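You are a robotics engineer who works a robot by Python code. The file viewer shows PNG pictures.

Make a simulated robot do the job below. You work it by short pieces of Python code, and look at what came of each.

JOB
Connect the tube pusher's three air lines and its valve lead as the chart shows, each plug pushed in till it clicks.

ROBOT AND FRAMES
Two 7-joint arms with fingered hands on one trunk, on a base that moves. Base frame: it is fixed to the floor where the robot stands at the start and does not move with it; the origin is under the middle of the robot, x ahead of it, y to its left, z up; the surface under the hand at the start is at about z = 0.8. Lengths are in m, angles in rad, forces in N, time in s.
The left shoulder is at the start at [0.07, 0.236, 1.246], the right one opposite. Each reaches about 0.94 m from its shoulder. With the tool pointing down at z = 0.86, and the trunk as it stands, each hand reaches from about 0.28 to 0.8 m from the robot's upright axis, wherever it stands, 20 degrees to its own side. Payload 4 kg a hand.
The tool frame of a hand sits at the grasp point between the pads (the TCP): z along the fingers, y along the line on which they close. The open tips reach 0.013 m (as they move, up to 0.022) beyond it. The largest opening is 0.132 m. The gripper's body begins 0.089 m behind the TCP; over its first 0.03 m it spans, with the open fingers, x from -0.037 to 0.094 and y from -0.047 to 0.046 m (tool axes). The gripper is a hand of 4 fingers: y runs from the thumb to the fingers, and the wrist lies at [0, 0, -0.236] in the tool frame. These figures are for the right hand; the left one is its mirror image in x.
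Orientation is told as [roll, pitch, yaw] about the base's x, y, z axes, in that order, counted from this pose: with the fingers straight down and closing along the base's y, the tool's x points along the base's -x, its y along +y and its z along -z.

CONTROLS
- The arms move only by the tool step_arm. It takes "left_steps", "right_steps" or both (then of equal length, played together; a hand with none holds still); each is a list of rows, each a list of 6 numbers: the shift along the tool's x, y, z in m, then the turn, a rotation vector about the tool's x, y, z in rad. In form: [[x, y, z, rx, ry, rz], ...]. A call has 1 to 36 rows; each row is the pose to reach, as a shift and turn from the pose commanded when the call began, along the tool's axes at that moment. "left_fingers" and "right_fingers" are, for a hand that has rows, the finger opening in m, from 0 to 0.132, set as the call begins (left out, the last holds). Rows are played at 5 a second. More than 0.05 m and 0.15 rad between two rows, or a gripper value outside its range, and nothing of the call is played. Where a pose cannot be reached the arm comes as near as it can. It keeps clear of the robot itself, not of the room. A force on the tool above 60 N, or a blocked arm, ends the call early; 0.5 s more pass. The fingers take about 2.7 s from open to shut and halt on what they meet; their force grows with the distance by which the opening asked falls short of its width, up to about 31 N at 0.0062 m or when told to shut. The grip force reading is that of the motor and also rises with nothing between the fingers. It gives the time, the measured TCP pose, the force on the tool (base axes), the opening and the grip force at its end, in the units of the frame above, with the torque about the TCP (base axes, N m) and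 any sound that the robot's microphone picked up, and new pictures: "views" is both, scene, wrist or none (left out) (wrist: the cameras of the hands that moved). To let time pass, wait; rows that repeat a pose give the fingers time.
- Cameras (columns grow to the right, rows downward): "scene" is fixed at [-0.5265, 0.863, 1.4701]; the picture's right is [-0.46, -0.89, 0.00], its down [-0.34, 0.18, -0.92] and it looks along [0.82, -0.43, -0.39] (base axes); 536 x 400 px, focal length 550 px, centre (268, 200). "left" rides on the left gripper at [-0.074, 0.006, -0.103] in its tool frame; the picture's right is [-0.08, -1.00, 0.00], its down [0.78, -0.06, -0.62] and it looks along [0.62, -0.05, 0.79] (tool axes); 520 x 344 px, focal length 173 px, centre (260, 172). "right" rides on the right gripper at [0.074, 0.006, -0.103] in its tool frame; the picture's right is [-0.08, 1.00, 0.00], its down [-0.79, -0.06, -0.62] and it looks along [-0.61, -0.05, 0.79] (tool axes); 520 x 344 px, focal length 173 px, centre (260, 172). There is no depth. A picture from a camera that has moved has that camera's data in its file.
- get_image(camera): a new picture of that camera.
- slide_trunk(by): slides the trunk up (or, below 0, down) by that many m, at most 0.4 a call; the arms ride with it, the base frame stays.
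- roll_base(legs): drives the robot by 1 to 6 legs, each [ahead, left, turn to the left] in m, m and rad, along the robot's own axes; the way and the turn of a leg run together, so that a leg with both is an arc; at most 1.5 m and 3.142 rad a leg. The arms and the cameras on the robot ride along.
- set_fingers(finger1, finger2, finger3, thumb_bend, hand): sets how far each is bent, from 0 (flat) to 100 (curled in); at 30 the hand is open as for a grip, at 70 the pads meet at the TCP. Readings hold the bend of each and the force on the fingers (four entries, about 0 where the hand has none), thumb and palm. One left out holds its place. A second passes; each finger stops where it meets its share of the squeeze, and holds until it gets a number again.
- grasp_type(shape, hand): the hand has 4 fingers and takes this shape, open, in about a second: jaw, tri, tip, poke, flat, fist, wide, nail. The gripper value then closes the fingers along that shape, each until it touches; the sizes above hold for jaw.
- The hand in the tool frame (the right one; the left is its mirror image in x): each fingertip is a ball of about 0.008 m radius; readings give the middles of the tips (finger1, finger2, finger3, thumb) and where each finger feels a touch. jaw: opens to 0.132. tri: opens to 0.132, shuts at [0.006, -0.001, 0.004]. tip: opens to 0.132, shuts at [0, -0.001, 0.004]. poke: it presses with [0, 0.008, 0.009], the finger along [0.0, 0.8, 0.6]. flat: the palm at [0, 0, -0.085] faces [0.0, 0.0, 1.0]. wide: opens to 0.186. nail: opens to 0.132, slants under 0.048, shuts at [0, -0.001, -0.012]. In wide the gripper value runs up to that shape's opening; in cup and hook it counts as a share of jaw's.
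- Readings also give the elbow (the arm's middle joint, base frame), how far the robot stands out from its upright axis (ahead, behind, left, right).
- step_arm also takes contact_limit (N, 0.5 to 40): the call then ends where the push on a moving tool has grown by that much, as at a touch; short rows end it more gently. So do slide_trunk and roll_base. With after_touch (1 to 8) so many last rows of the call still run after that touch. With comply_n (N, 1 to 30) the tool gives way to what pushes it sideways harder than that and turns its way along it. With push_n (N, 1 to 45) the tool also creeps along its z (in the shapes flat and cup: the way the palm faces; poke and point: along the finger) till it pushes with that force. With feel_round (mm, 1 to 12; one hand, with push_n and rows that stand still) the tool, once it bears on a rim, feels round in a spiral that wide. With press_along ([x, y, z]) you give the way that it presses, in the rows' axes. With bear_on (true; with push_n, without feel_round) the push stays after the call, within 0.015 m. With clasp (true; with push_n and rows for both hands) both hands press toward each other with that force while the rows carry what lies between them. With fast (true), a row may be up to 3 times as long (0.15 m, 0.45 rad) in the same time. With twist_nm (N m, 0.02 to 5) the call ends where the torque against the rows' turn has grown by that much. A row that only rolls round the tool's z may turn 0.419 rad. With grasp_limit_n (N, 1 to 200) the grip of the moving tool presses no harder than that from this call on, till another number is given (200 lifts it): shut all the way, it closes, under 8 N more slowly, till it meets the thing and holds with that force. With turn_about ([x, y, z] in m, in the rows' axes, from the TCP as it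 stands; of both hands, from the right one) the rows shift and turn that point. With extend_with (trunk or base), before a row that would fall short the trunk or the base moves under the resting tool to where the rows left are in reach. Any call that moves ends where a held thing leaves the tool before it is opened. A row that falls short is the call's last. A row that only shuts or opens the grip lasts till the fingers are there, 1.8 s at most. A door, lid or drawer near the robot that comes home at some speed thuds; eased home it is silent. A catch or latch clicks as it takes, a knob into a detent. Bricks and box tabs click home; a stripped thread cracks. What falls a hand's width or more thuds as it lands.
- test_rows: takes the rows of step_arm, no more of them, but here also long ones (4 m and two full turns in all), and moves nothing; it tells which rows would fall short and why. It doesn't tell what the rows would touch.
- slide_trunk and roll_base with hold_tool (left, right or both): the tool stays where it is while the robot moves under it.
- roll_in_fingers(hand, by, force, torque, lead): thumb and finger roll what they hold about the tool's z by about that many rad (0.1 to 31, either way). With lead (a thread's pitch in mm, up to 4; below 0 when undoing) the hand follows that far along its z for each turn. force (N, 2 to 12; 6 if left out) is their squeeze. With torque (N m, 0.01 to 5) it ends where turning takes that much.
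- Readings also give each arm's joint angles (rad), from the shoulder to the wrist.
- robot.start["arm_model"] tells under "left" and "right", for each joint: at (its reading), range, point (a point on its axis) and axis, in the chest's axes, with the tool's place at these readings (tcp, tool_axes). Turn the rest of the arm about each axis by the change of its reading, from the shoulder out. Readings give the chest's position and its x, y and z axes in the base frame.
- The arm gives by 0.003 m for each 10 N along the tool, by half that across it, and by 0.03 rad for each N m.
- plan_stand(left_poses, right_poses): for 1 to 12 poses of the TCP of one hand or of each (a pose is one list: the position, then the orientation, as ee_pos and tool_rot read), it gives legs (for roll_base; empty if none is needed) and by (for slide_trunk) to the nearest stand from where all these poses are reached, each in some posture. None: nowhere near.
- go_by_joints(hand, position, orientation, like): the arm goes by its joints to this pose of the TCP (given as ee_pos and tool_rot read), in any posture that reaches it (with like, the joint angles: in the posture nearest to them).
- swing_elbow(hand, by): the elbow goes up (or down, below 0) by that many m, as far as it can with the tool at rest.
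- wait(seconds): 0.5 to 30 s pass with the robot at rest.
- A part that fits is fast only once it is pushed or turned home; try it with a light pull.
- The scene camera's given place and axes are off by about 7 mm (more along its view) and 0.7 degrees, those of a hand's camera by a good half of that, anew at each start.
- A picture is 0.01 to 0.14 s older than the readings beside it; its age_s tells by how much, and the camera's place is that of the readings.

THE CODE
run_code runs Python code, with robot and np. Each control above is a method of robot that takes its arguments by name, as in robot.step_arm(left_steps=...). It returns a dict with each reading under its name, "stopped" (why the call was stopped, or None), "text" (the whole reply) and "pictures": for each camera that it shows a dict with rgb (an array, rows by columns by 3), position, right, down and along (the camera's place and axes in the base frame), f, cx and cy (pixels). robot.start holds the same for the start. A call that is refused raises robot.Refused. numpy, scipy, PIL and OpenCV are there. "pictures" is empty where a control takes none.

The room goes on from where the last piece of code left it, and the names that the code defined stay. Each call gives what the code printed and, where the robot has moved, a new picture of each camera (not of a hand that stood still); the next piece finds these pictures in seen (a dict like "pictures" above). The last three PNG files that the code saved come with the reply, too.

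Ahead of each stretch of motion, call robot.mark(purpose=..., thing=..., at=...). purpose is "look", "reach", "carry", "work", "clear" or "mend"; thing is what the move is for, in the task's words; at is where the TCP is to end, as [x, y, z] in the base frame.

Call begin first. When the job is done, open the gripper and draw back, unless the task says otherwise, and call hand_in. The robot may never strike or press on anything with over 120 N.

Request:
begin()

```text
The code runs in /workdir/runs/start0.
time: 0.0
left_ee_pos: [0.4848, 0.3825, 1.0933]
left_tool_rot: [0.002, 0.0, 0.0]
left_wrist_force: [-0.8, -0.3, 0.2]
left_moment: [0.01, -0.01, -0.03]
left_opening: 0.1318
left_finger_force: 0.2
left_shape: jaw
left_bend: [30.0, 30.0, 30.0, 30.0]
left_finger forces: [0.0, 0.0, 0.1, 0.0, 0.0, 0.0]
left_fingertips: [[-0.0235, 0.0744, 0.0049], [-0.0006, 0.0742, 0.0043], [0.0228, 0.074, 0.0055], [0.0, -0.0767, 0.0044]]
left_joint angles: [-0.379, 2.456, 0.29, 1.902, -1.019, 0.665, -2.304]
left_elbow: [0.1975, 0.4452, 1.4924]
right_ee_pos: [0.5436, 0.0067, 1.1502]
right_tool_rot: [-0.003, 0.0, 0.0]
right_wrist_force: [0.1, 0.5, 0.3]
right_moment: [0.0, -0.02, 0.0]
right_opening: 0.1316
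right_finger_force: 0.2
right_shape: jaw
right_bend: [30.0, 30.0, 30.0, 30.0]
right_finger forces: [0.1, 0.0, 0.0, 0.0, 0.1, 0.0]
right_fingertips: [[0.023, 0.0739, 0.0046], [-0.0002, 0.0738, 0.0048], [-0.0227, 0.0744, 0.0047], [0.0, -0.0745, 0.0034]]
right_joint angles: [2.232, 0.047, -1.909, 1.33, -1.461, 0.707, 1.21]
right_elbow: [0.35, -0.2248, 1.4489]
trunk travel left (down, up): [-0.725, 0.215]
robot x, y, heading: [-0.0033, -0.0005, 0.004]
stands out: [0.596, 0.288, 0.533, 0.302]
chest position: [0.0044, 0.0019, 1.2463]
chest axes: [[1.0, 0.0, -0.0035], [0.0, 1.0, -0.0015], [0.0035, 0.0015, 1.0]]
at 0 s; pictures: scene, right, left
```

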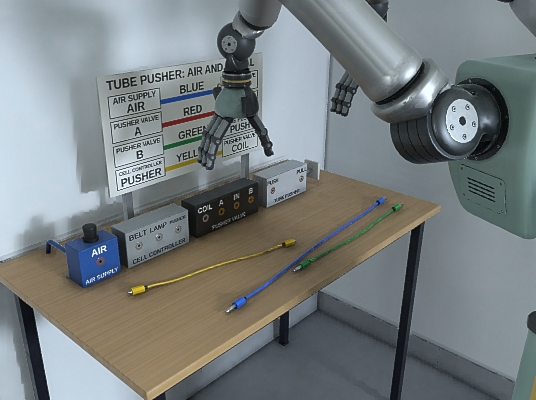

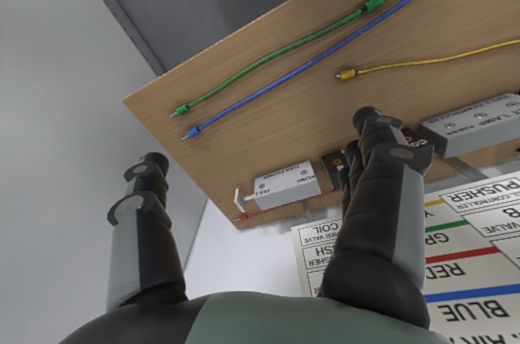

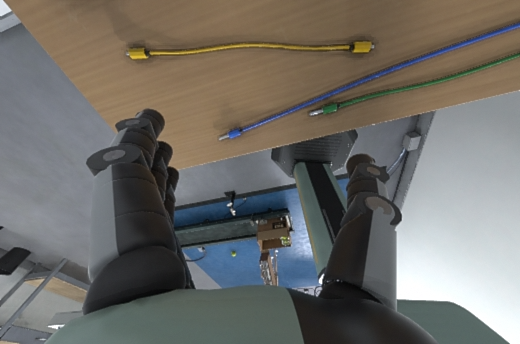

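```python
from PIL import Image
import cv2, json
print(robot.start.keys())
P=robot.start['pictures']
for k,v in P.items():
    print(k,{a:(b if a!='rgb' else b.shape) for a,b in v.items()})
def save(rgb,name,box=None,s=3):
    im=Image.fromarray(rgb)
    if box is not None: im=im.crop(box)
    im=im.resize((int(im.width*s),int(im.height*s)),Image.LANCZOS)
    im.save(name)
save(P['scene']['rgb'],'s.png',(30,40,340,320),4)
save(P['right']['rgb'],'r.png',None,3)
save(P['left']['rgb'],'l.png',None,3)
print(robot.start['arm_model'])
```

```text
dict_keys(['stopped', 'text', 'time', 'left_ee_pos', 'left_tool_rot', 'left_wrist_force', 'left_moment', 'left_opening', 'left_finger_force', 'left_shape', 'left_bend', 'left_finger forces', 'left_fingertips', 'left_joint angles', 'left_elbow', 'right_ee_pos', 'right_tool_rot', 'right_wrist_force', 'right_moment', 'right_opening', 'right_finger_force', 'right_shape', 'right_bend', 'right_finger forces', 'right_fingertips', 'right_joint angles', 'right_elbow', 'trunk travel left (down, up)', 'robot x, y, heading', 'stands out', 'chest position', 'chest axes', 'pictures', 'arm_model'])
scene {'position': array([-0.5265,  0.863 ,  1.4701]), 'right': array([-0.4627, -0.8865,  0.    ]), 'down': array([-0.3428,  0.1789, -0.9222]), 'along': array([ 0.8176, -0.4267, -0.3867]), 'f': 549.5, 'cx': 268.0, 'cy': 200.0, 'age_s': 0.117, 'rgb': (400, 536, 3)}
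right {'position': array([0.4683, 0.0119, 1.2532]), 'right': array([ 0.078 ,  0.997 , -0.0011]), 'down': array([ 0.7852, -0.0608,  0.6163]), 'along': array([ 0.6143, -0.0489, -0.7875]), 'f': 173.2, 'cx': 260.0, 'cy': 172.0, 'age_s': 0.116, 'rgb': (344, 520, 3)}
left {'position': array([0.5601, 0.3884, 1.1983]), 'right': array([ 7.70e-02, -9.97e-01,  9.00e-04]), 'down': array([-0.7838, -0.0599,  0.6182]), 'along': array([-0.6163, -0.0483, -0.7861]), 'f': 173.2, 'cx': 260.0, 'cy': 172.0, 'age_s': 0.123, 'rgb': (344, 520, 3)}
{'left': {'at': [-0.37839, 2.4562, 0.29042, 1.90311, -1.01962, 0.66567, -2.30436], 'range': [[-1.15192, 2.96706], [-0.40143, 2.56563], [-2.56563, 2.56563], [0.03491, 2.51327], [-1.46608, 1.46608], [-2.00713, 2.00713], [-3.00197, 3.00197]], 'point': [[0.0657, 0.1604, 0.0007], [0.0657, 0.2337, 0.0008], [0.0952, 0.2996, 0.076], [0.1942, 0.4463, 0.2457], [0.4403, 0.3463, 0.1509], [0.4766, 0.3789, 0.0895], [0.477, 0.379, 0.0345]], 'axis': [[0.0, -1.0, -0.0015], [0.9305, 0.0005, -0.3662], [-0.2835, -0.632, -0.7213], [0.0444, 0.7427, -0.6682], [-0.5805, -0.5252, -0.6223], [-0.6694, 0.7429, -0.0025], [-0.0062, -0.0022, 1.0]], 'slides': [False, False, False, False, False, False, False], 'tcp': [0.4781, 0.3794, -0.1468], 'tool_axes': [[-1.0, 0.0002, -0.0062], [0.0002, 1.0, 0.0022], [0.0062, 0.0022, -1.0]]}, 'right': {'at': [2.2314, 0.04712, -1.90887, 1.33064, -1.46032, 0.70668, 1.20882], 'range': [[-1.15192, 2.96706], [-0.40143, 2.56563], [-2.56563, 2.56563], [0.03491, 2.51327], [-1.46608, 1.46608], [-2.00713, 2.00713], [-3.00197, 3.00197]], 'point': [[0.0657, -0.1641, 0.0003], [0.0657, -0.2373, 0.0002], [0.1477, -0.2423, 0.0643], [0.3464, -0.2244, 0.2067], [0.4862, 0.0204, 0.205], [0.5342, 0.0025, 0.1455], [0.5346, 0.0026, 0.0905]], 'axis': [[0.0, -1.0, -0.0015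], [0.6163, 0.0012, -0.7875], [0.7866, -0.048, 0.6156], [-0.5692, 0.3302, 0.753], [0.7071, -0.2708, 0.6532], [0.3543, 0.9351, 0.0041], [0.0063, 0.002, -1.0]], 'slides': [False, False, False, False, False, False, False], 'tcp': [0.5357, 0.003, -0.0908], 'tool_axes': [[-1.0, 0.0003, -0.0062], [0.0003, 1.0, 0.002], [0.0063, 0.002, -1.0]]}}
at 0 s; pictures: s.png, r.png, l.png
```

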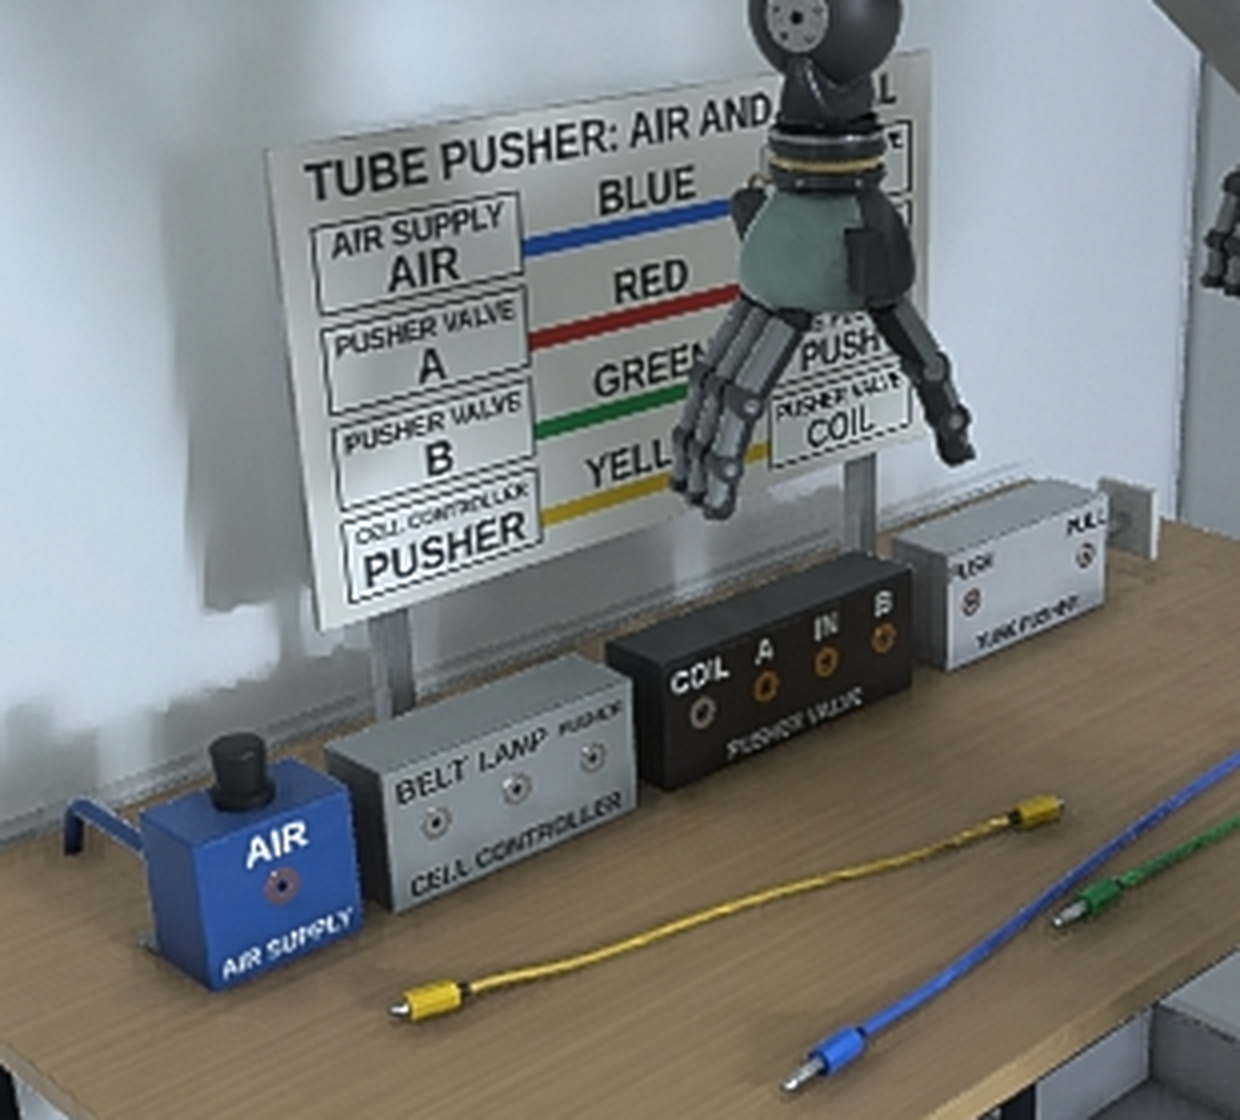

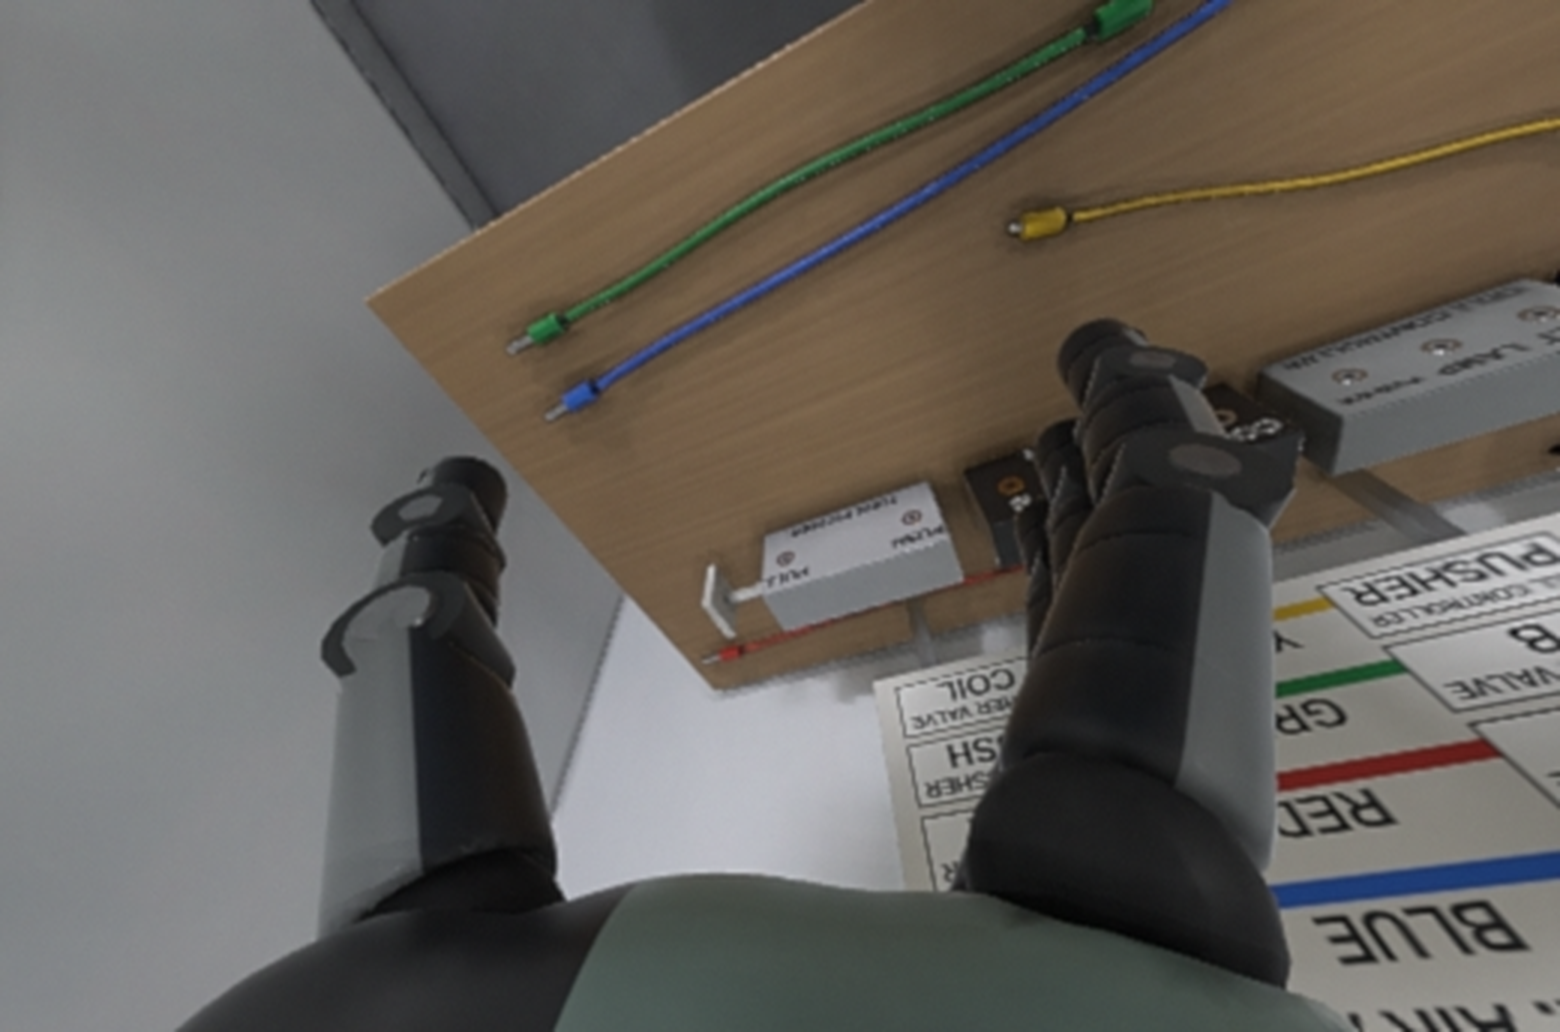

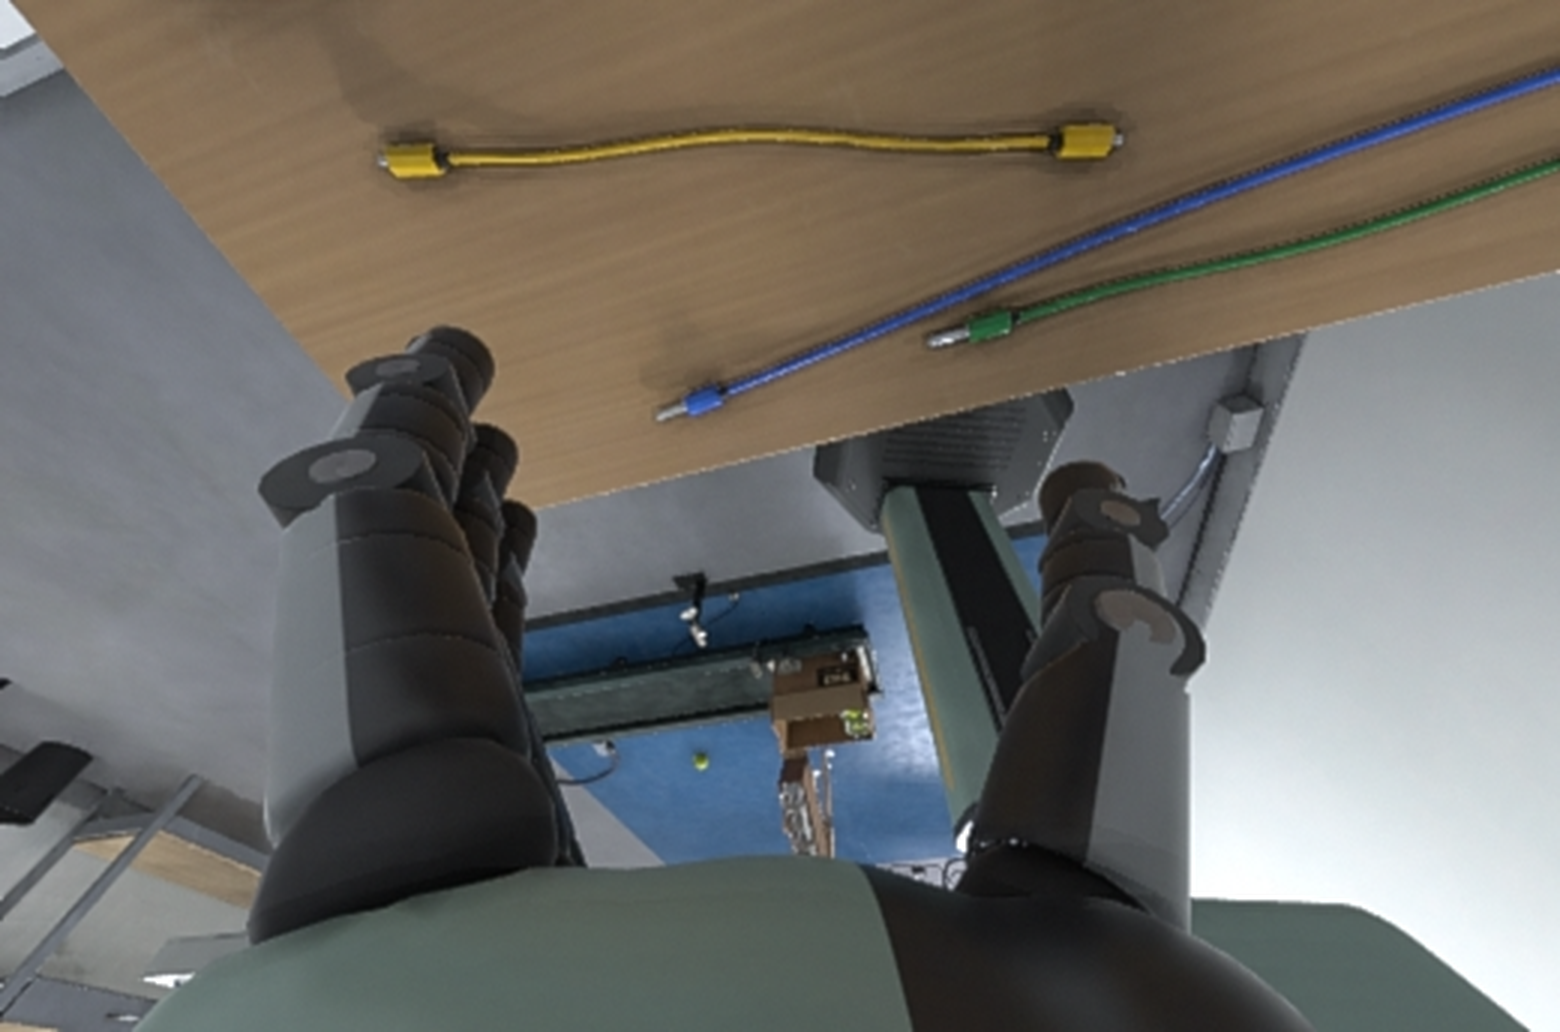

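```python
from scipy.spatial.transform import Rotation as Rot
from scipy.optimize import least_squares
np.set_printoptions(precision=4,suppress=True)
def ray(c,uv):
    d=np.array(c['along'])+(uv[0]-c['cx'])/c['f']*np.array(c['right'])+(uv[1]-c['cy'])/c['f']*np.array(c['down'])
    return np.array(c['position']),d/np.linalg.norm(d)
def onz(c,uv,z):
    o,d=ray(c,uv); return o+d*(z-o[2])/d[2]
def proj(c,p):
    q=np.array(p)-np.array(c['position']); a=q@c['along']
    return np.array([c['cx']+c['f']*(q@c['right'])/a,c['cy']+c['f']*(q@c['down'])/a])
def tri(obs):
    A=np.zeros((3,3));b=np.zeros(3)
    for c,uv in obs:
        o,d=ray(c,uv);M=np.eye(3)-np.outer(d,d);A+=M;b+=M@o
    p=np.linalg.solve(A,b)
    return p,[proj(c,p)-np.array(uv) for c,uv in obs]
def grid(rgb,name,box,s=6,step=10):
    from PIL import ImageDraw
    im=Image.fromarray(rgb).crop(box); im=im.resize((im.width*s,im.height*s),Image.BICUBIC)
    d=ImageDraw.Draw(im)
    for x in range((box[0]//step+1)*step,box[2],step):
        X=(x-box[0])*s; d.line([(X,0),(X,8)],fill=(255,255,0)); d.text((X+2,8),str(x),fill=(255,255,0))
    for y in range((box[1]//step+1)*step,box[3],step):
        Y=(y-box[1])*s; d.line([(0,Y),(8,Y)],fill=(255,255,0)); d.text((10,Y-4),str(y),fill=(255,255,0))
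    im.save(name)
S,Rr,L=P['scene'],P['right'],P['left']
grid(S['rgb'],'a.png',(40,190,240,330),7)
grid(S['rgb'],'b.png',(230,140,450,290),7)
grid(Rr['rgb'],'c.png',(150,80,400,250),6)
```

```text
at 0 s; pictures: a.png, b.png, c.png
```

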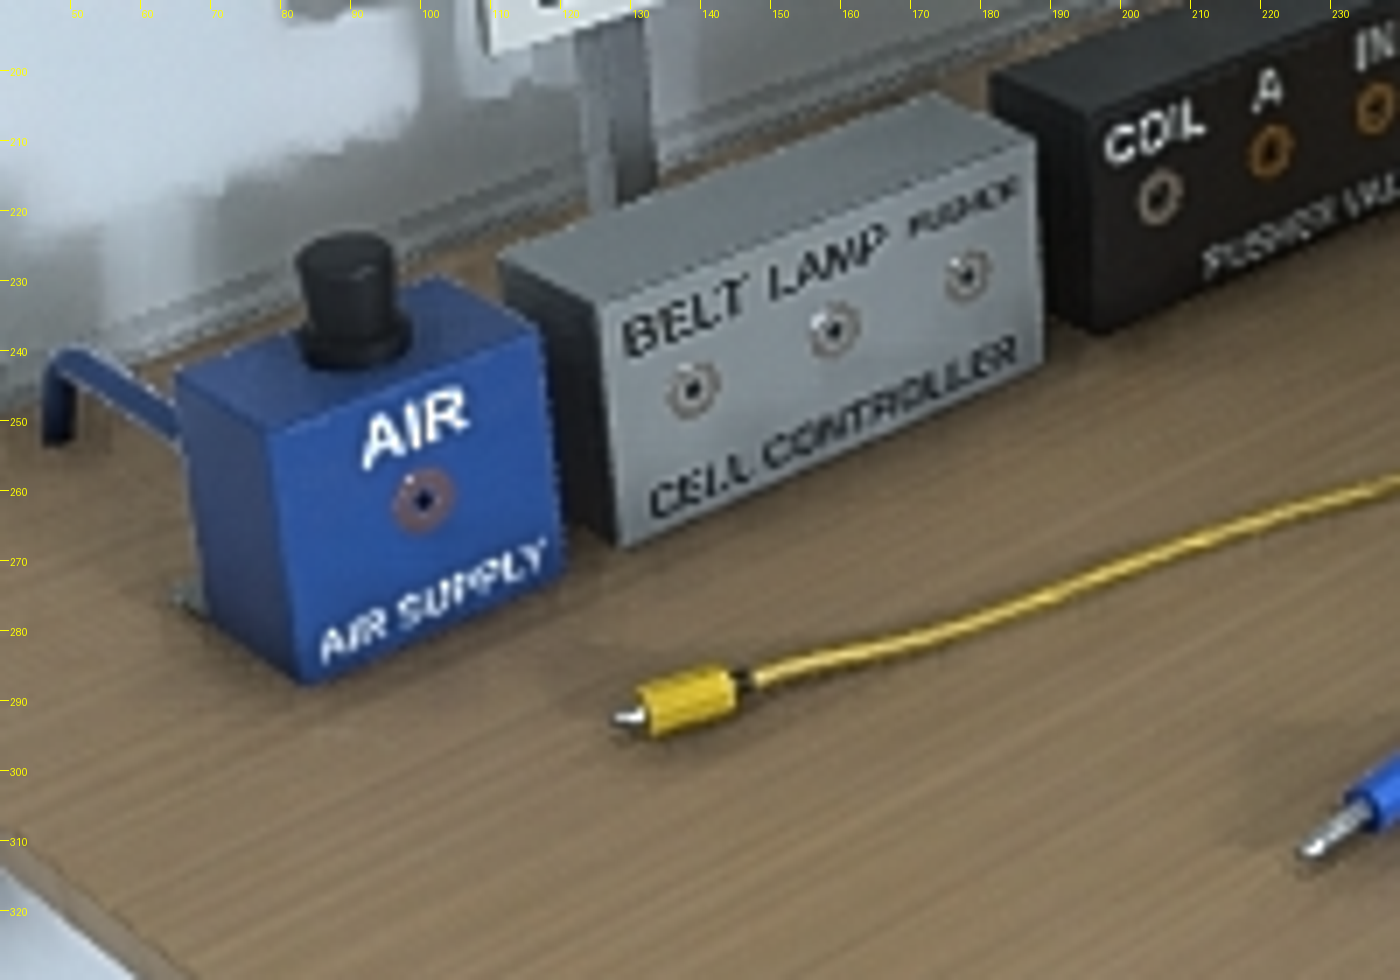

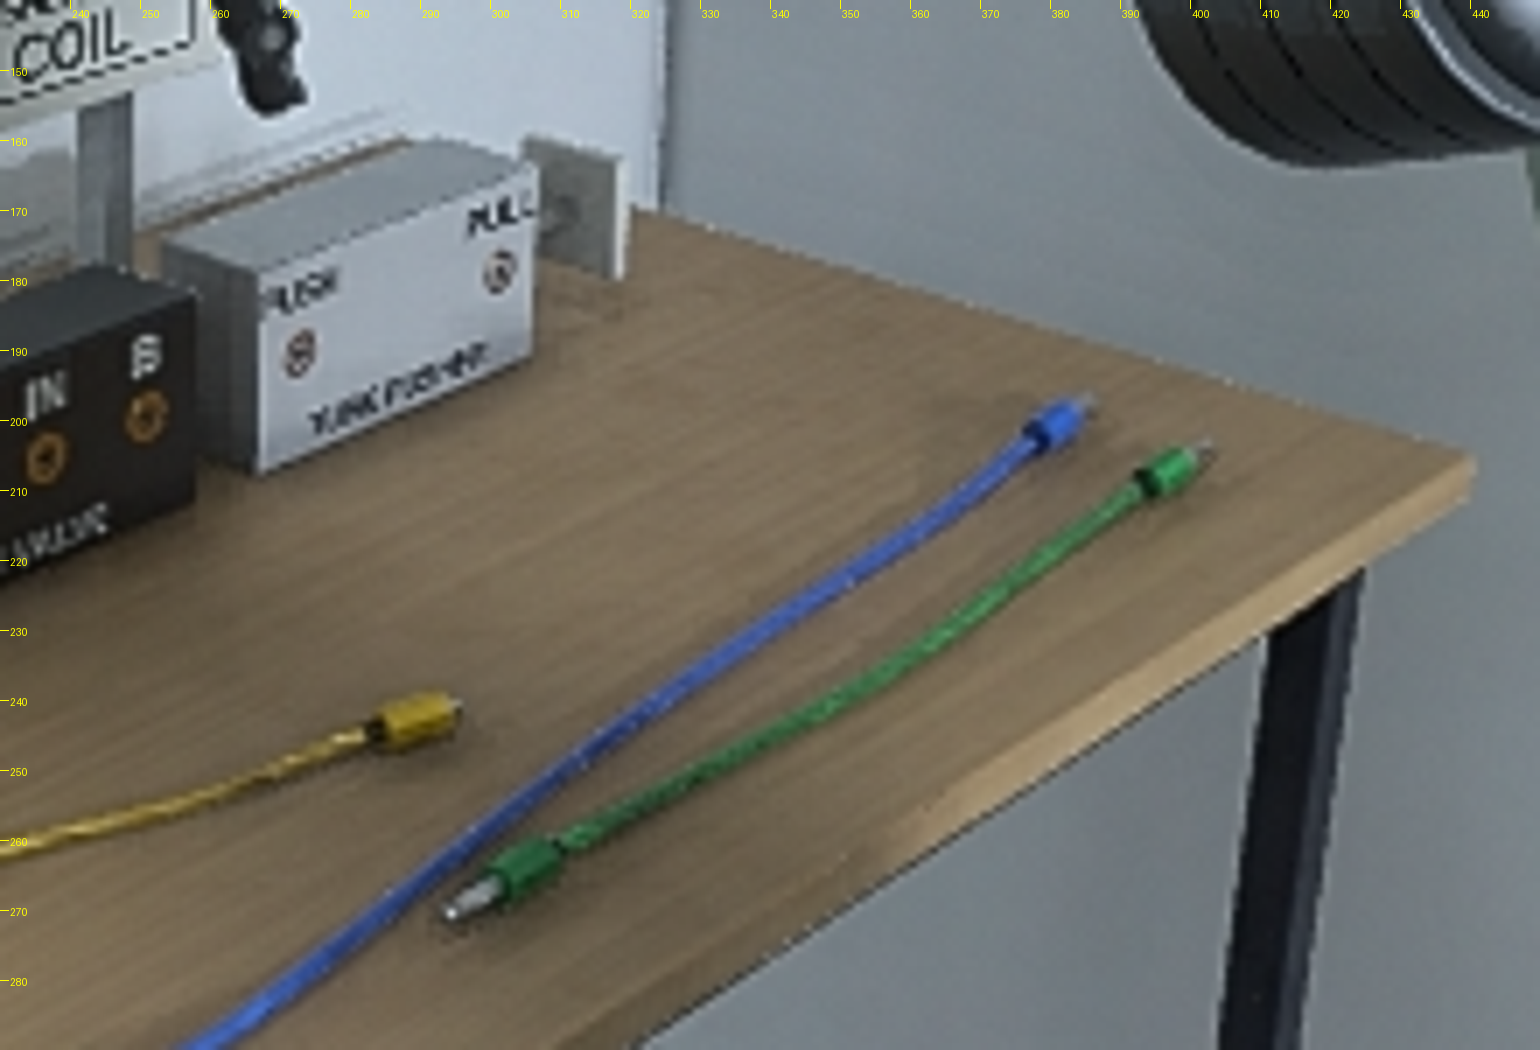

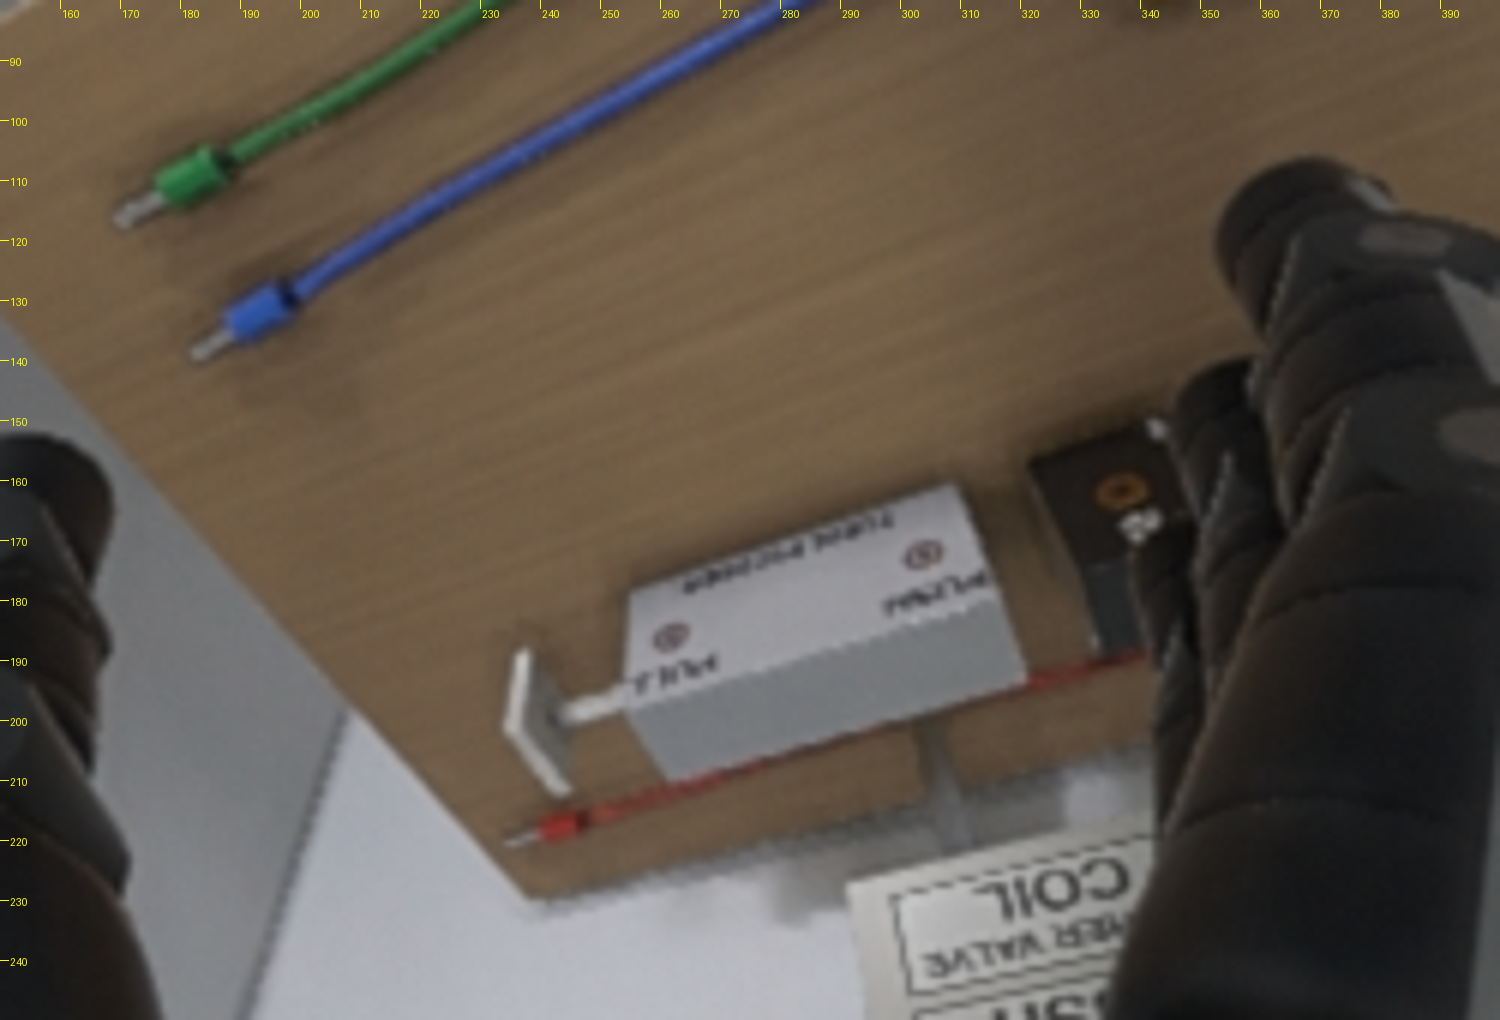

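```python
obs0={
'B':[(S,(250.9,199.4)),(Rr,(337,161.7))],
'PUSH':[(S,(272.7,190.4)),(Rr,(303.8,172.3))],
'PULL':[(S,(301.4,179.0)),(Rr,(261.8,186.0))],
'PUSHER':[(S,(178.1,229.4)),(Rr,(450,125.7))],
'LAMP':[(S,(159.1,237.0)),(Rr,(480.3,115.7))],
'BELT':[(S,(139.0,245.7)),(Rr,(512.3,105))],
'cornerFR':[(S,(440.6,205.1)),(Rr,(122.3,100))],
'blueR':[(S,(381.4,200.1)),(Rr,(193,132))],
'greenR':[(S,(397.4,207.0)),(Rr,(181.7,109.7))],
'yellowR':[(S,(289.7,242.7)),(Rr,(347.7,74.3)),(L,(362.3,47))],
'greenL':[(S,(305.3,264.6)),(L,(330.3,109)),(Rr,(1123/3,13/3))],
'yellowL':[(S,(40+688/7,190+703/7)),(L,(137.3,53.3))],
'blueL':[(S,(30+838/4,40+1052/4)),(L,(234.7,133.7))],
}
for k,o in obs0.items():
    p,e=tri(o);print(k,p,np.round(e,1).tolist())
for n,uv in dict(red=(243.3,217.7),cBR=(238.3,230.3),post=(150+930/6,80+720/6),cFR=(122.3,100)).items(): print(n,onz(Rr,uv,0.8))
for n,uv in dict(cFL=(148,398),cBL=(0,262),cFR=(440.6,205.1),airBL=(83.5,287.5),airBR=(121,272),ccBL=(128.5,268.3),ccBR=(189.3,242),vBL=(197,237.8),vBR=(257.8,211.5),pBL=(267,207.5),pBR=(306,190.8)).items(): print(n,onz(S,uv,0.8))
grid(Rr['rgb'],'c.png',(270,150,520,344),6)
grid(S['rgb'],'a.png',(90,40,290,210),7)
```

```text
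B [0.7819 0.2218 0.8481] [[4.3, 4.2], [3.9, 4.7]]
PUSH [0.8164 0.1302 0.8468] [[4.7, 4.1], [3.9, 4.8]]
PULL [ 0.8639 -0.0006  0.846 ] [[5.1, 3.5], [4.0, 4.5]]
PUSHER [0.6874 0.4772 0.8511] [[3.5, 4.3], [4.6, 4.3]]
LAMP [0.6661 0.5336 0.852 ] [[3.5, 4.5], [5.1, 4.3]]
BELT [0.6452 0.5901 0.8514] [[3.4, 4.5], [5.5, 4.2]]
cornerFR [ 0.5666 -0.3052  0.827 ] [[4.8, -2.0], [8.1, 2.0]]
blueR [ 0.663  -0.1652  0.8284] [[6.2, -0.1], [6.8, 3.3]]
greenR [ 0.6021 -0.174   0.8293] [[5.9, -0.7], [7.2, 3.2]]
yellowR [0.5597 0.212  0.8167] [[7.2, 1.3], [4.3, 4.7], [-3.8, -1.3]]
greenL [0.4479 0.2331 0.8161] [[7.5, 0.6], [-3.3, -0.8], [4.1, 6.3]]
yellowL [0.5225 0.6248 0.8123] [[5.6, 2.1], [-8.6, -4.0]]
blueL [0.3774 0.4456 0.817 ] [[5.8, -0.7], [-4.9, -2.3]]
red [ 1.0587 -0.1049  0.8   ]
cBR [ 1.1473 -0.1399  0.8   ]
post [0.9698 0.1438 0.8   ]
cFR [ 0.5665 -0.3428  0.8   ]
cFL [0.2146 0.7058 0.8   ]
cBL [0.8452 0.8983 0.8   ]
cFR [ 0.6078 -0.3297  0.8   ]
airBL [0.6269 0.7367 0.8   ]
airBR [0.6571 0.6437 0.8   ]
ccBL [0.6664 0.6232 0.8   ]
ccBR [0.7306 0.4437 0.8   ]
vBL [0.7445 0.4166 0.8   ]
vBR [0.8253 0.1921 0.8   ]
pBL [0.8392 0.1537 0.8   ]
pBR [ 0.9018 -0.0232  0.8   ]
at 0 s; pictures: c.png, a.png
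```

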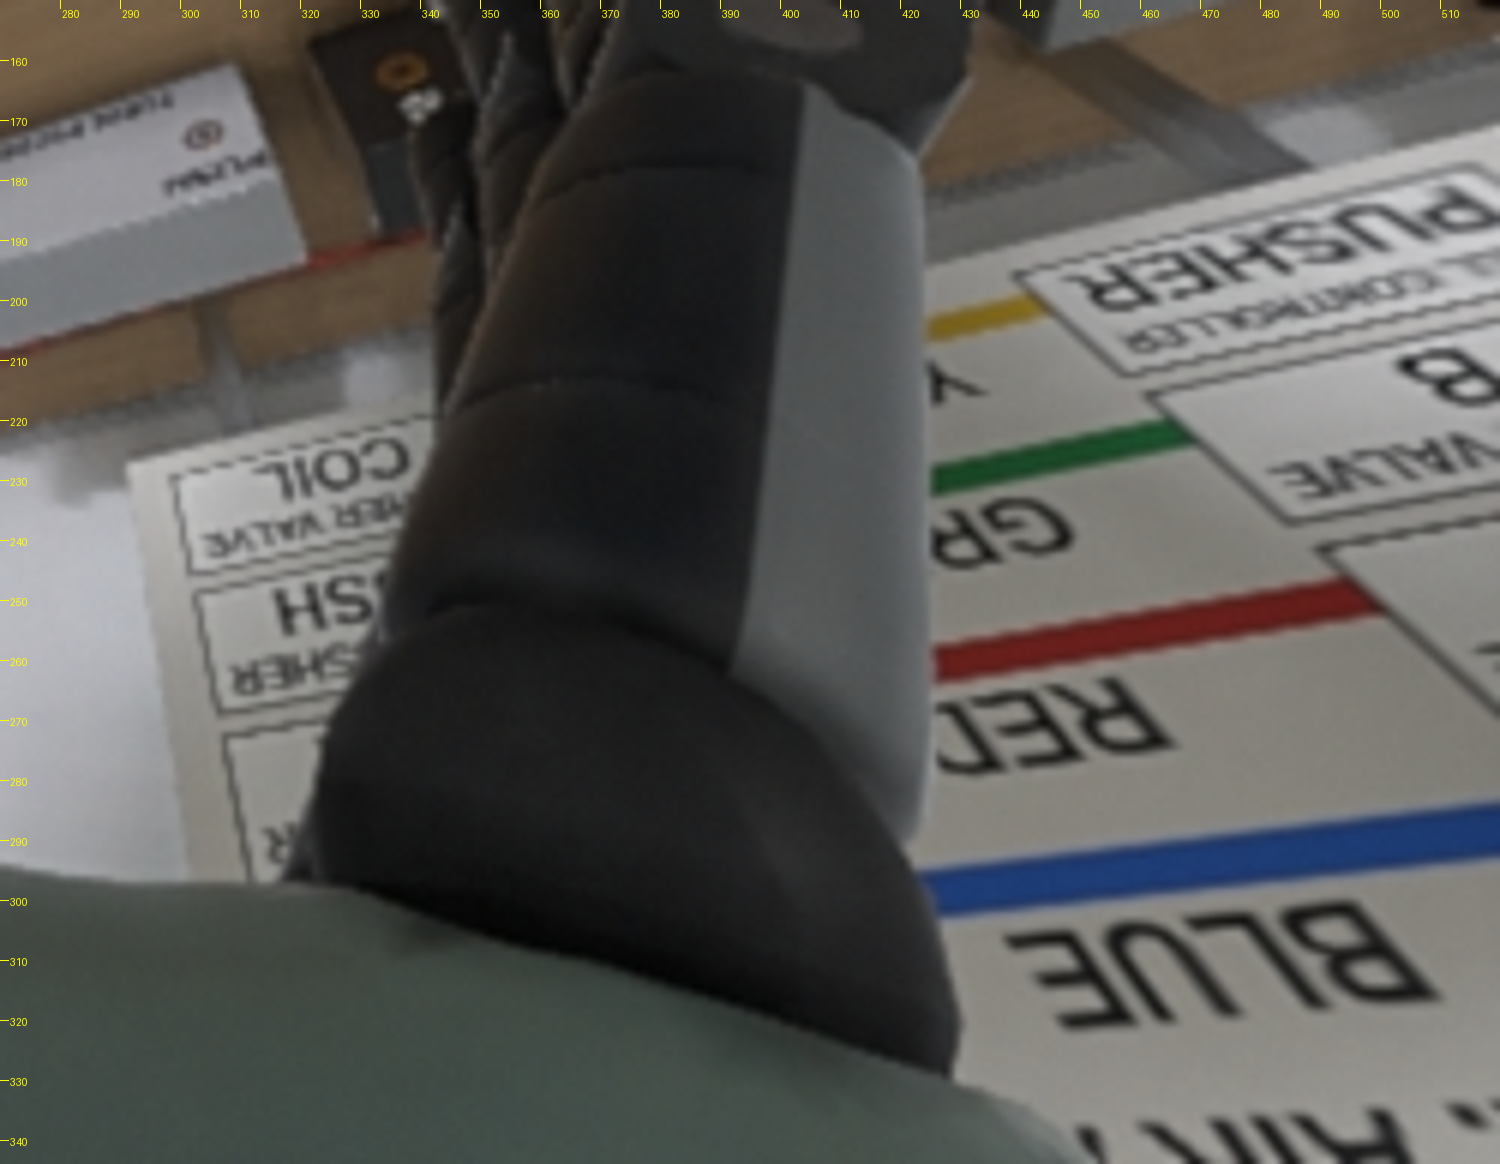

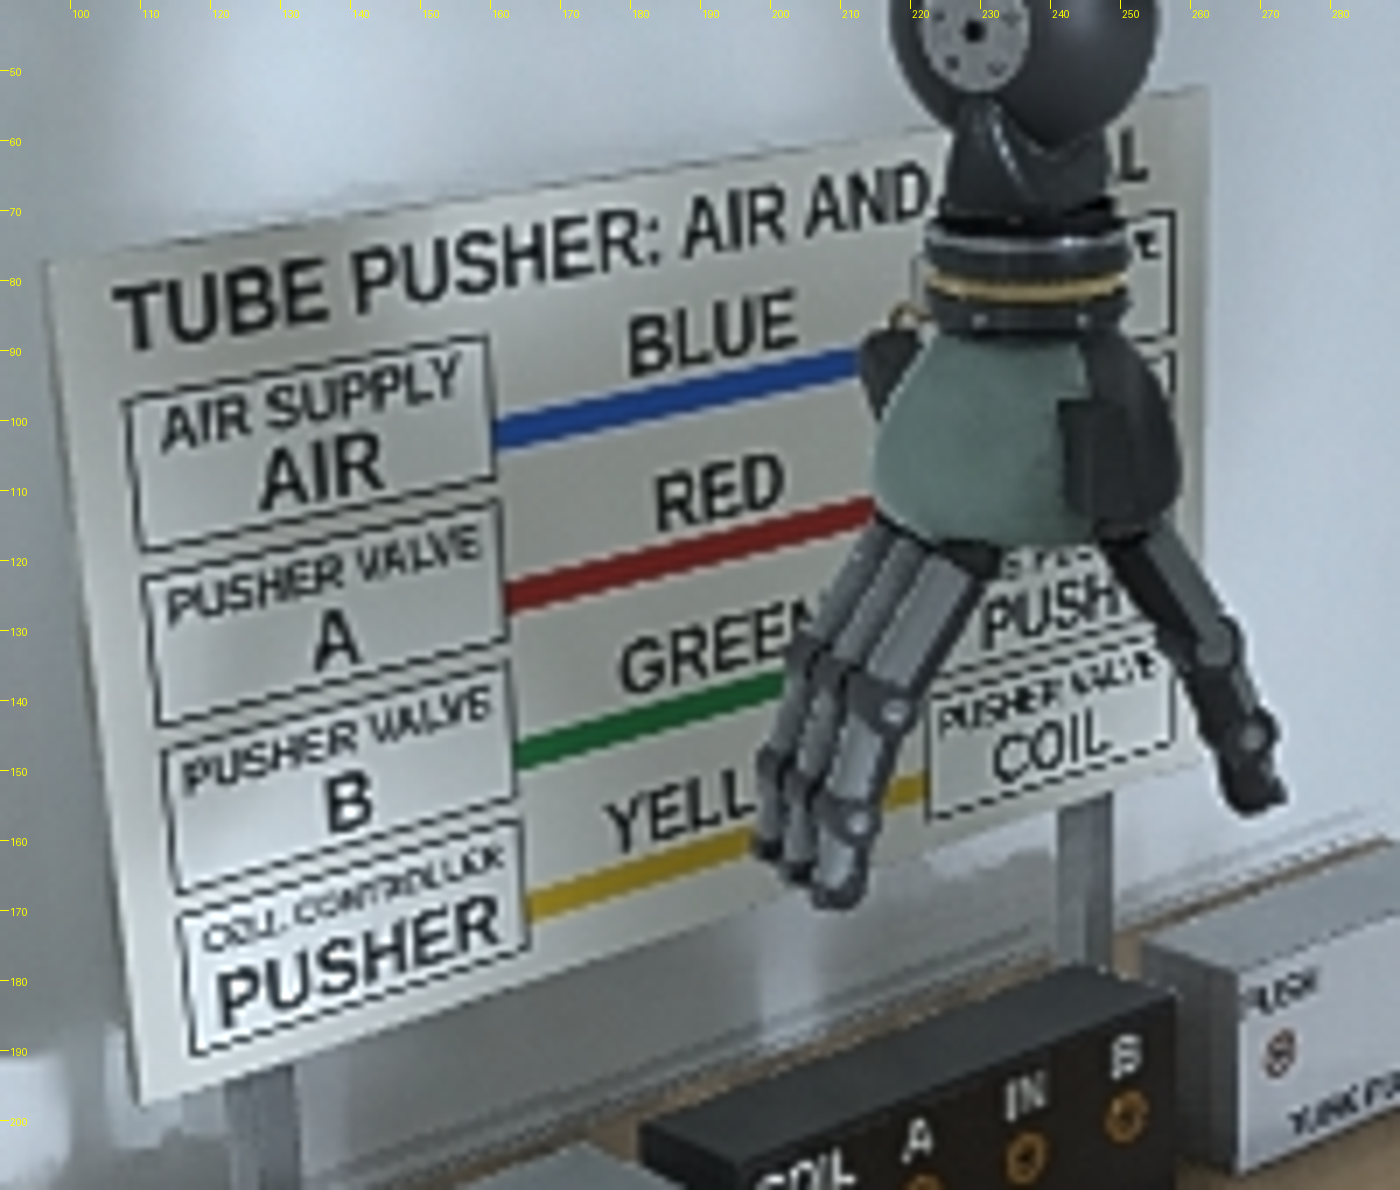

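```python
AM=robot.start['arm_model']
def fk(hand,q,full=False):
    m=AM[hand];T=np.eye(4);pts=[];axs=[]
    for i in range(7):
        a=np.array(m['axis'][i]);a=a/np.linalg.norm(a);p=np.array(m['point'][i])
        pts.append(T[:3,:3]@p+T[:3,3]);axs.append(T[:3,:3]@a)
        R=Rot.from_rotvec(a*(q[i]-m['at'][i])).as_matrix()
        M=np.eye(4);M[:3,:3]=R;M[:3,3]=p-R@p;T=T@M
    p=T[:3,:3]@np.array(m['tcp'])+T[:3,3];R=T[:3,:3]@np.array(m['tool_axes']).T
    return (p,R,np.array(pts),np.array(axs)) if full else (p,R)
R0=np.diag([-1.,1,-1])
def rpy2R(r): return Rot.from_euler('xyz',r).as_matrix()@R0
def R2rpy(R): return Rot.from_matrix(R@R0.T).as_euler('xyz')
for h in ('left','right'):
    p,R,pts,axs=fk(h,np.zeros(7),True);print(h,p,'\n',R,'\n',pts,'\n',axs)
# bundle adjust of the start pictures
def camadj(c,d):
    Rm=np.stack([c['right'],c['down'],c['along']],1);Rm=Rot.from_matrix(Rm).as_matrix()
    R2=Rm@Rot.from_rotvec(d[3:6]).as_matrix()
    return dict(c,position=np.array(c['position'])+Rm@d[:3],right=R2[:,0],down=R2[:,1],along=R2[:,2])
names=list(obs0);X0=np.array([tri(obs0[k])[0] for k in names])
cams=[S,Rr,L]
def res(x):
    cs=[camadj(c,x[6*i:6*i+6]) for i,c in enumerate(cams)];X=x[18:].reshape(-1,3);r=[]
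    for k,p in zip(names,X):
        for c,uv in obs0[k]:
            i=[j for j in range(3) if cams[j] is c][0];r+=list((proj(cs[i],p)-uv)/0.5)
    r+=list(x[:6]/[.007,.007,.012,.012,.012,.012])+list(x[6:12]/([.004]*3+[.007]*3))+list(x[12:18]/([.004]*3+[.007]*3))
    zs=[X[names.index(k)][2] for k in ('blueR','greenR','yellowR','greenL','yellowL','blueL')]
    r+=list((np.array(zs)-np.mean(zs))/0.0015)+[(X[names.index('cornerFR')][2]+0.008-np.mean(zs))/0.002]
    return np.array(r)
sol=least_squares(res,np.r_[np.zeros(18),X0.ravel()]);print(sol.cost,sol.x[:18].reshape(3,6))
print(np.round(sol.fun[:56]*.5,1))
for k,p in zip(names,sol.x[18:].reshape(-1,3)):print(k,p)
```

```text
left [ 0.0689  0.235  -0.9417] 
 [[ 0.0001  1.      0.0033]
 [ 1.     -0.0001  0.0014]
 [ 0.0014  0.0033 -1.    ]] 
 [[ 0.0657  0.1604  0.0007]
 [ 0.0657  0.2337  0.0008]
 [ 0.066   0.2338 -0.1034]
 [ 0.0982  0.2342 -0.3465]
 [ 0.0678  0.2346 -0.6269]
 [ 0.0681  0.2346 -0.7053]
 [ 0.0683  0.2348 -0.7603]] 
 [[ 0.     -1.     -0.0015]
 [ 1.     -0.0001  0.0035]
 [-0.0034 -0.0014  1.    ]
 [-0.     -1.     -0.0014]
 [ 1.     -0.      0.0034]
 [-0.     -1.     -0.0014]
 [-0.0033 -0.0014  1.    ]]
right [ 0.0689 -0.2359 -0.9421] 
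 [[ 0.0001  1.      0.0035]
 [ 1.     -0.0001  0.0016]
 [ 0.0016  0.0035 -1.    ]] 
 [[ 0.0657 -0.1641  0.0003]
 [ 0.0657 -0.2373  0.0002]
 [ 0.066  -0.2371 -0.104 ]
 [ 0.0982 -0.2368 -0.347 ]
 [ 0.0678 -0.2364 -0.6273]
 [ 0.0681 -0.2363 -0.7058]
 [ 0.0683 -0.2362 -0.7608]] 
 [[ 0.     -1.     -0.0015]
 [-1.      0.     -0.0034]
 [ 0.0035  0.0015 -1.    ]
 [ 0.     -1.     -0.0015]
 [-1.      0.     -0.0036]
 [-0.     -1.     -0.0016]
 [ 0.0035  0.0016 -1.    ]]
3.810357119924927 [[ 0.0025 -0.0019  0.0007 -0.0077  0.0181 -0.0026]
 [-0.0004  0.0026  0.0003 -0.0062  0.0022 -0.0015]
 [-0.0016  0.0003  0.0027 -0.0013 -0.0024  0.0018]]
[ 0.1  0.1  0.   0.1  0.2  0.2  0.1  0.2  0.   0.   0.   0.  -0.1 -0.1
 -0.1 -0.1  0.   0.   0.   0.   0.   0.1  0.   0.1  0.  -0.3  0.1 -0.1
  0.   0.2  0.   0.1 -0.   0.1 -0.   0.  -0.2  0.1 -0.1 -0.   0.1  0.1
  0.1 -0.2 -0.2 -0.  -0.1 -0.  -0.1 -0.1  0.1  0.   0.1 -0.  -0.1 -0.1]
B [0.7681 0.2075 0.8521]
PUSH [0.8011 0.1175 0.8509]
PULL [ 0.848  -0.0116  0.8493]
PUSHER [0.6784 0.4598 0.8533]
LAMP [0.6582 0.5159 0.8536]
BELT [0.6382 0.572  0.8526]
cornerFR [ 0.5724 -0.3433  0.8011]
blueR [ 0.667  -0.1897  0.8102]
greenR [ 0.6047 -0.1992  0.81  ]
yellowR [0.5553 0.2036 0.8101]
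greenL [0.4423 0.2258 0.8097]
yellowL [0.5154 0.6135 0.8098]
blueL [0.3674 0.4372 0.8099]
at 0 s; pictures: none, as the robot has not moved
```

```python
dS,dR,dL=sol.x[:18].reshape(3,6)
Sc,Rc,Lc=camadj(S,dS),camadj(Rr,dR),camadj(L,dL)
W={k:p for k,p in zip(names,sol.x[18:].reshape(-1,3))}
YAW=0.345
nh=np.array([np.cos(YAW),np.sin(YAW),0]);th=np.array([-np.sin(YAW),np.cos(YAW),0]);ez=np.array([0,0,1.])
TF=np.stack([nh,th,ez],1)
def tt(p): return TF.T@np.array(p)
def tb(p): return TF@np.array(p)
def onn(c,uv,n):
    o,d=ray(c,uv);return o+d*(n-o@nh)/(d@nh)
for k in W:print(k,tt(W[k]))
NF=0.794
for k,uv in dict(AIR=(100.6,261.1),COIL=(205.7,218.1),A=(221.6,211.7),IN=(236.6,205.4),airTL=(78,251.5),airTR=(117.5,237.5),ccTL=(125,233),ccTR=(188,210),vTL=(195,206),vTR=(258,182),pTL=(266.5,179),pTR=(307,164)).items():
    W[k]=onn(Sc,uv,NF);print(k,tt(W[k]))
for n,uv in dict(cFL=(148,398),cBL=(0,262),cFR=(440.6,205.1),airBL=(83.5,287.5),airBR=(121,272),ccBL=(128.5,268.3),ccBR=(189.3,242),vBL=(197,237.8),vBR=(257.8,211.5),pBL=(267,207.5),pBR=(306,190.8),back=(270,165)).items(): print(n,tt(onz(Sc,uv,0.801)))
for n,uv in dict(ccTback=(111.5,227),vTback=(181.5,200.7),pTback=(252.7,174.3)).items(): print(n,tt(onz(Sc,uv,0.89)))
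for n,uv in dict(red=(243.3,217.7),redtip=(234,220.3),red2=(330,191.7)).items(): print(n,tt(onz(Rc,uv,0.809)))
for n,uv in dict(cBR=(238.3,230.3),post=(305,200),postL=(450,155)).items(): print(n,tt(onz(Rc,uv,0.801)))
p,e=tri([(Sc,(262,149)),(Rc,(291,227.3))]);print('chartBR',tt(p),e)
nc=tt(p)[0]
for n,uv in dict(TL=(96.5,77),TR=(263,52.5),BL=(110,198)).items():print('chart',n,tt(onn(Sc,uv,nc)))
print('room corner',tt(onz(Sc,(318,311),0)),tt(onz(Sc,(515,378),0)),tt(onz(Sc,(170,399),0)),'leg',tt(onz(Sc,(283,345),0)))
print('plate',[tt(tri([(Sc,a),(Rc,b)])[0]) for a,b in [((319,162.3),(234,201)),((319,180),(237,188.3)),((305,159.3),(244,212.5))]])
print('base',[tt(onz(Lc,(u/3,v/3),0.25)) for u,v in [(815,450),(815,480),(880,530),(1072,400),(1035,490)]])
save(S['rgb'],'s.png',None,3)
```

```text
B [ 0.793  -0.0645  0.8521]
PUSH [ 0.7936 -0.1604  0.8509]
PULL [ 0.7941 -0.2977  0.8493]
PUSHER [0.794  0.2033 0.8533]
LAMP [0.7938 0.2629 0.8536]
BELT [0.794  0.3225 0.8526]
cornerFR [ 0.4225 -0.5167  0.8011]
blueR [ 0.5636 -0.4041  0.8102]
greenR [ 0.5017 -0.392   0.81  ]
yellowR [0.5914 0.0038 0.8101]
greenL [0.4926 0.0629 0.8097]
yellowL [0.6925 0.403  0.8098]
blueL [0.4937 0.2872 0.8099]
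AIR [0.794  0.427  0.8543]
COIL [0.794  0.109  0.8522]
A [0.794  0.0508 0.8515]
IN [ 0.794  -0.0071  0.8517]
airTL [0.794  0.477  0.8988]
airTR [0.794  0.3777 0.8954]
ccTL [0.794  0.357  0.8993]
ccTR [0.794  0.1676 0.8951]
vTL [0.794  0.1439 0.8985]
vTR [ 0.794  -0.0951  0.8968]
pTL [ 0.794  -0.1317  0.8958]
pTR [ 0.794  -0.3236  0.8929]
cFL [0.4186 0.5828 0.801 ]
cBL [1.055 0.546 0.801]
cFR [ 0.4218 -0.5148  0.801 ]
airBL [0.8042 0.471  0.801 ]
airBR [0.7998 0.3749 0.801 ]
ccBL [0.8013 0.3529 0.801 ]
ccBR [0.7983 0.1653 0.801 ]
vBL [0.8017 0.1356 0.801 ]
vBR [ 0.7983 -0.0993  0.801 ]
pBL [ 0.7979 -0.1395  0.801 ]
pBR [ 0.7943 -0.3243  0.801 ]
back [ 1.0441 -0.4305  0.801 ]
ccTback [0.8607 0.35   0.89  ]
vTback [0.8616 0.1326 0.89  ]
pTback [ 0.8608 -0.1439  0.89  ]
red [ 0.9615 -0.4548  0.809 ]
redtip [ 0.9613 -0.4988  0.809 ]
red2 [ 0.9547 -0.0992  0.809 ]
cBR [ 1.0438 -0.524   0.801 ]
post [ 0.97   -0.1938  0.801 ]
postL [0.9536 0.2698 0.801 ]
chartBR [ 0.9251 -0.2549  0.9306] [array([-0.1971, -0.308 ]), array([-0.1671, -0.3511])]
chart TL [0.9251 0.3061 1.2326]
chart TR [ 0.9251 -0.2579  1.2303]
chart BL [0.9251 0.3064 0.9333]
room corner [ 1.0355 -0.7687  0.    ] [ 0.1967 -0.9273  0.    ] [1.0993 0.0481 0.    ] leg [ 0.9948 -0.4706  0.    ]
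plate [array([ 0.796 , -0.3941,  0.8786]), array([ 0.7938, -0.3913,  0.8199]), array([ 0.8564, -0.3922,  0.8775])]
base [array([0.0889, 0.2591, 0.25  ]), array([0.0145, 0.2765, 0.25  ]), array([-0.1662,  0.1606,  0.25  ]), array([ 0.0645, -0.2553,  0.25  ]), array([-0.1432, -0.1905,  0.25  ])]
at 0 s; pictures: s.png
```

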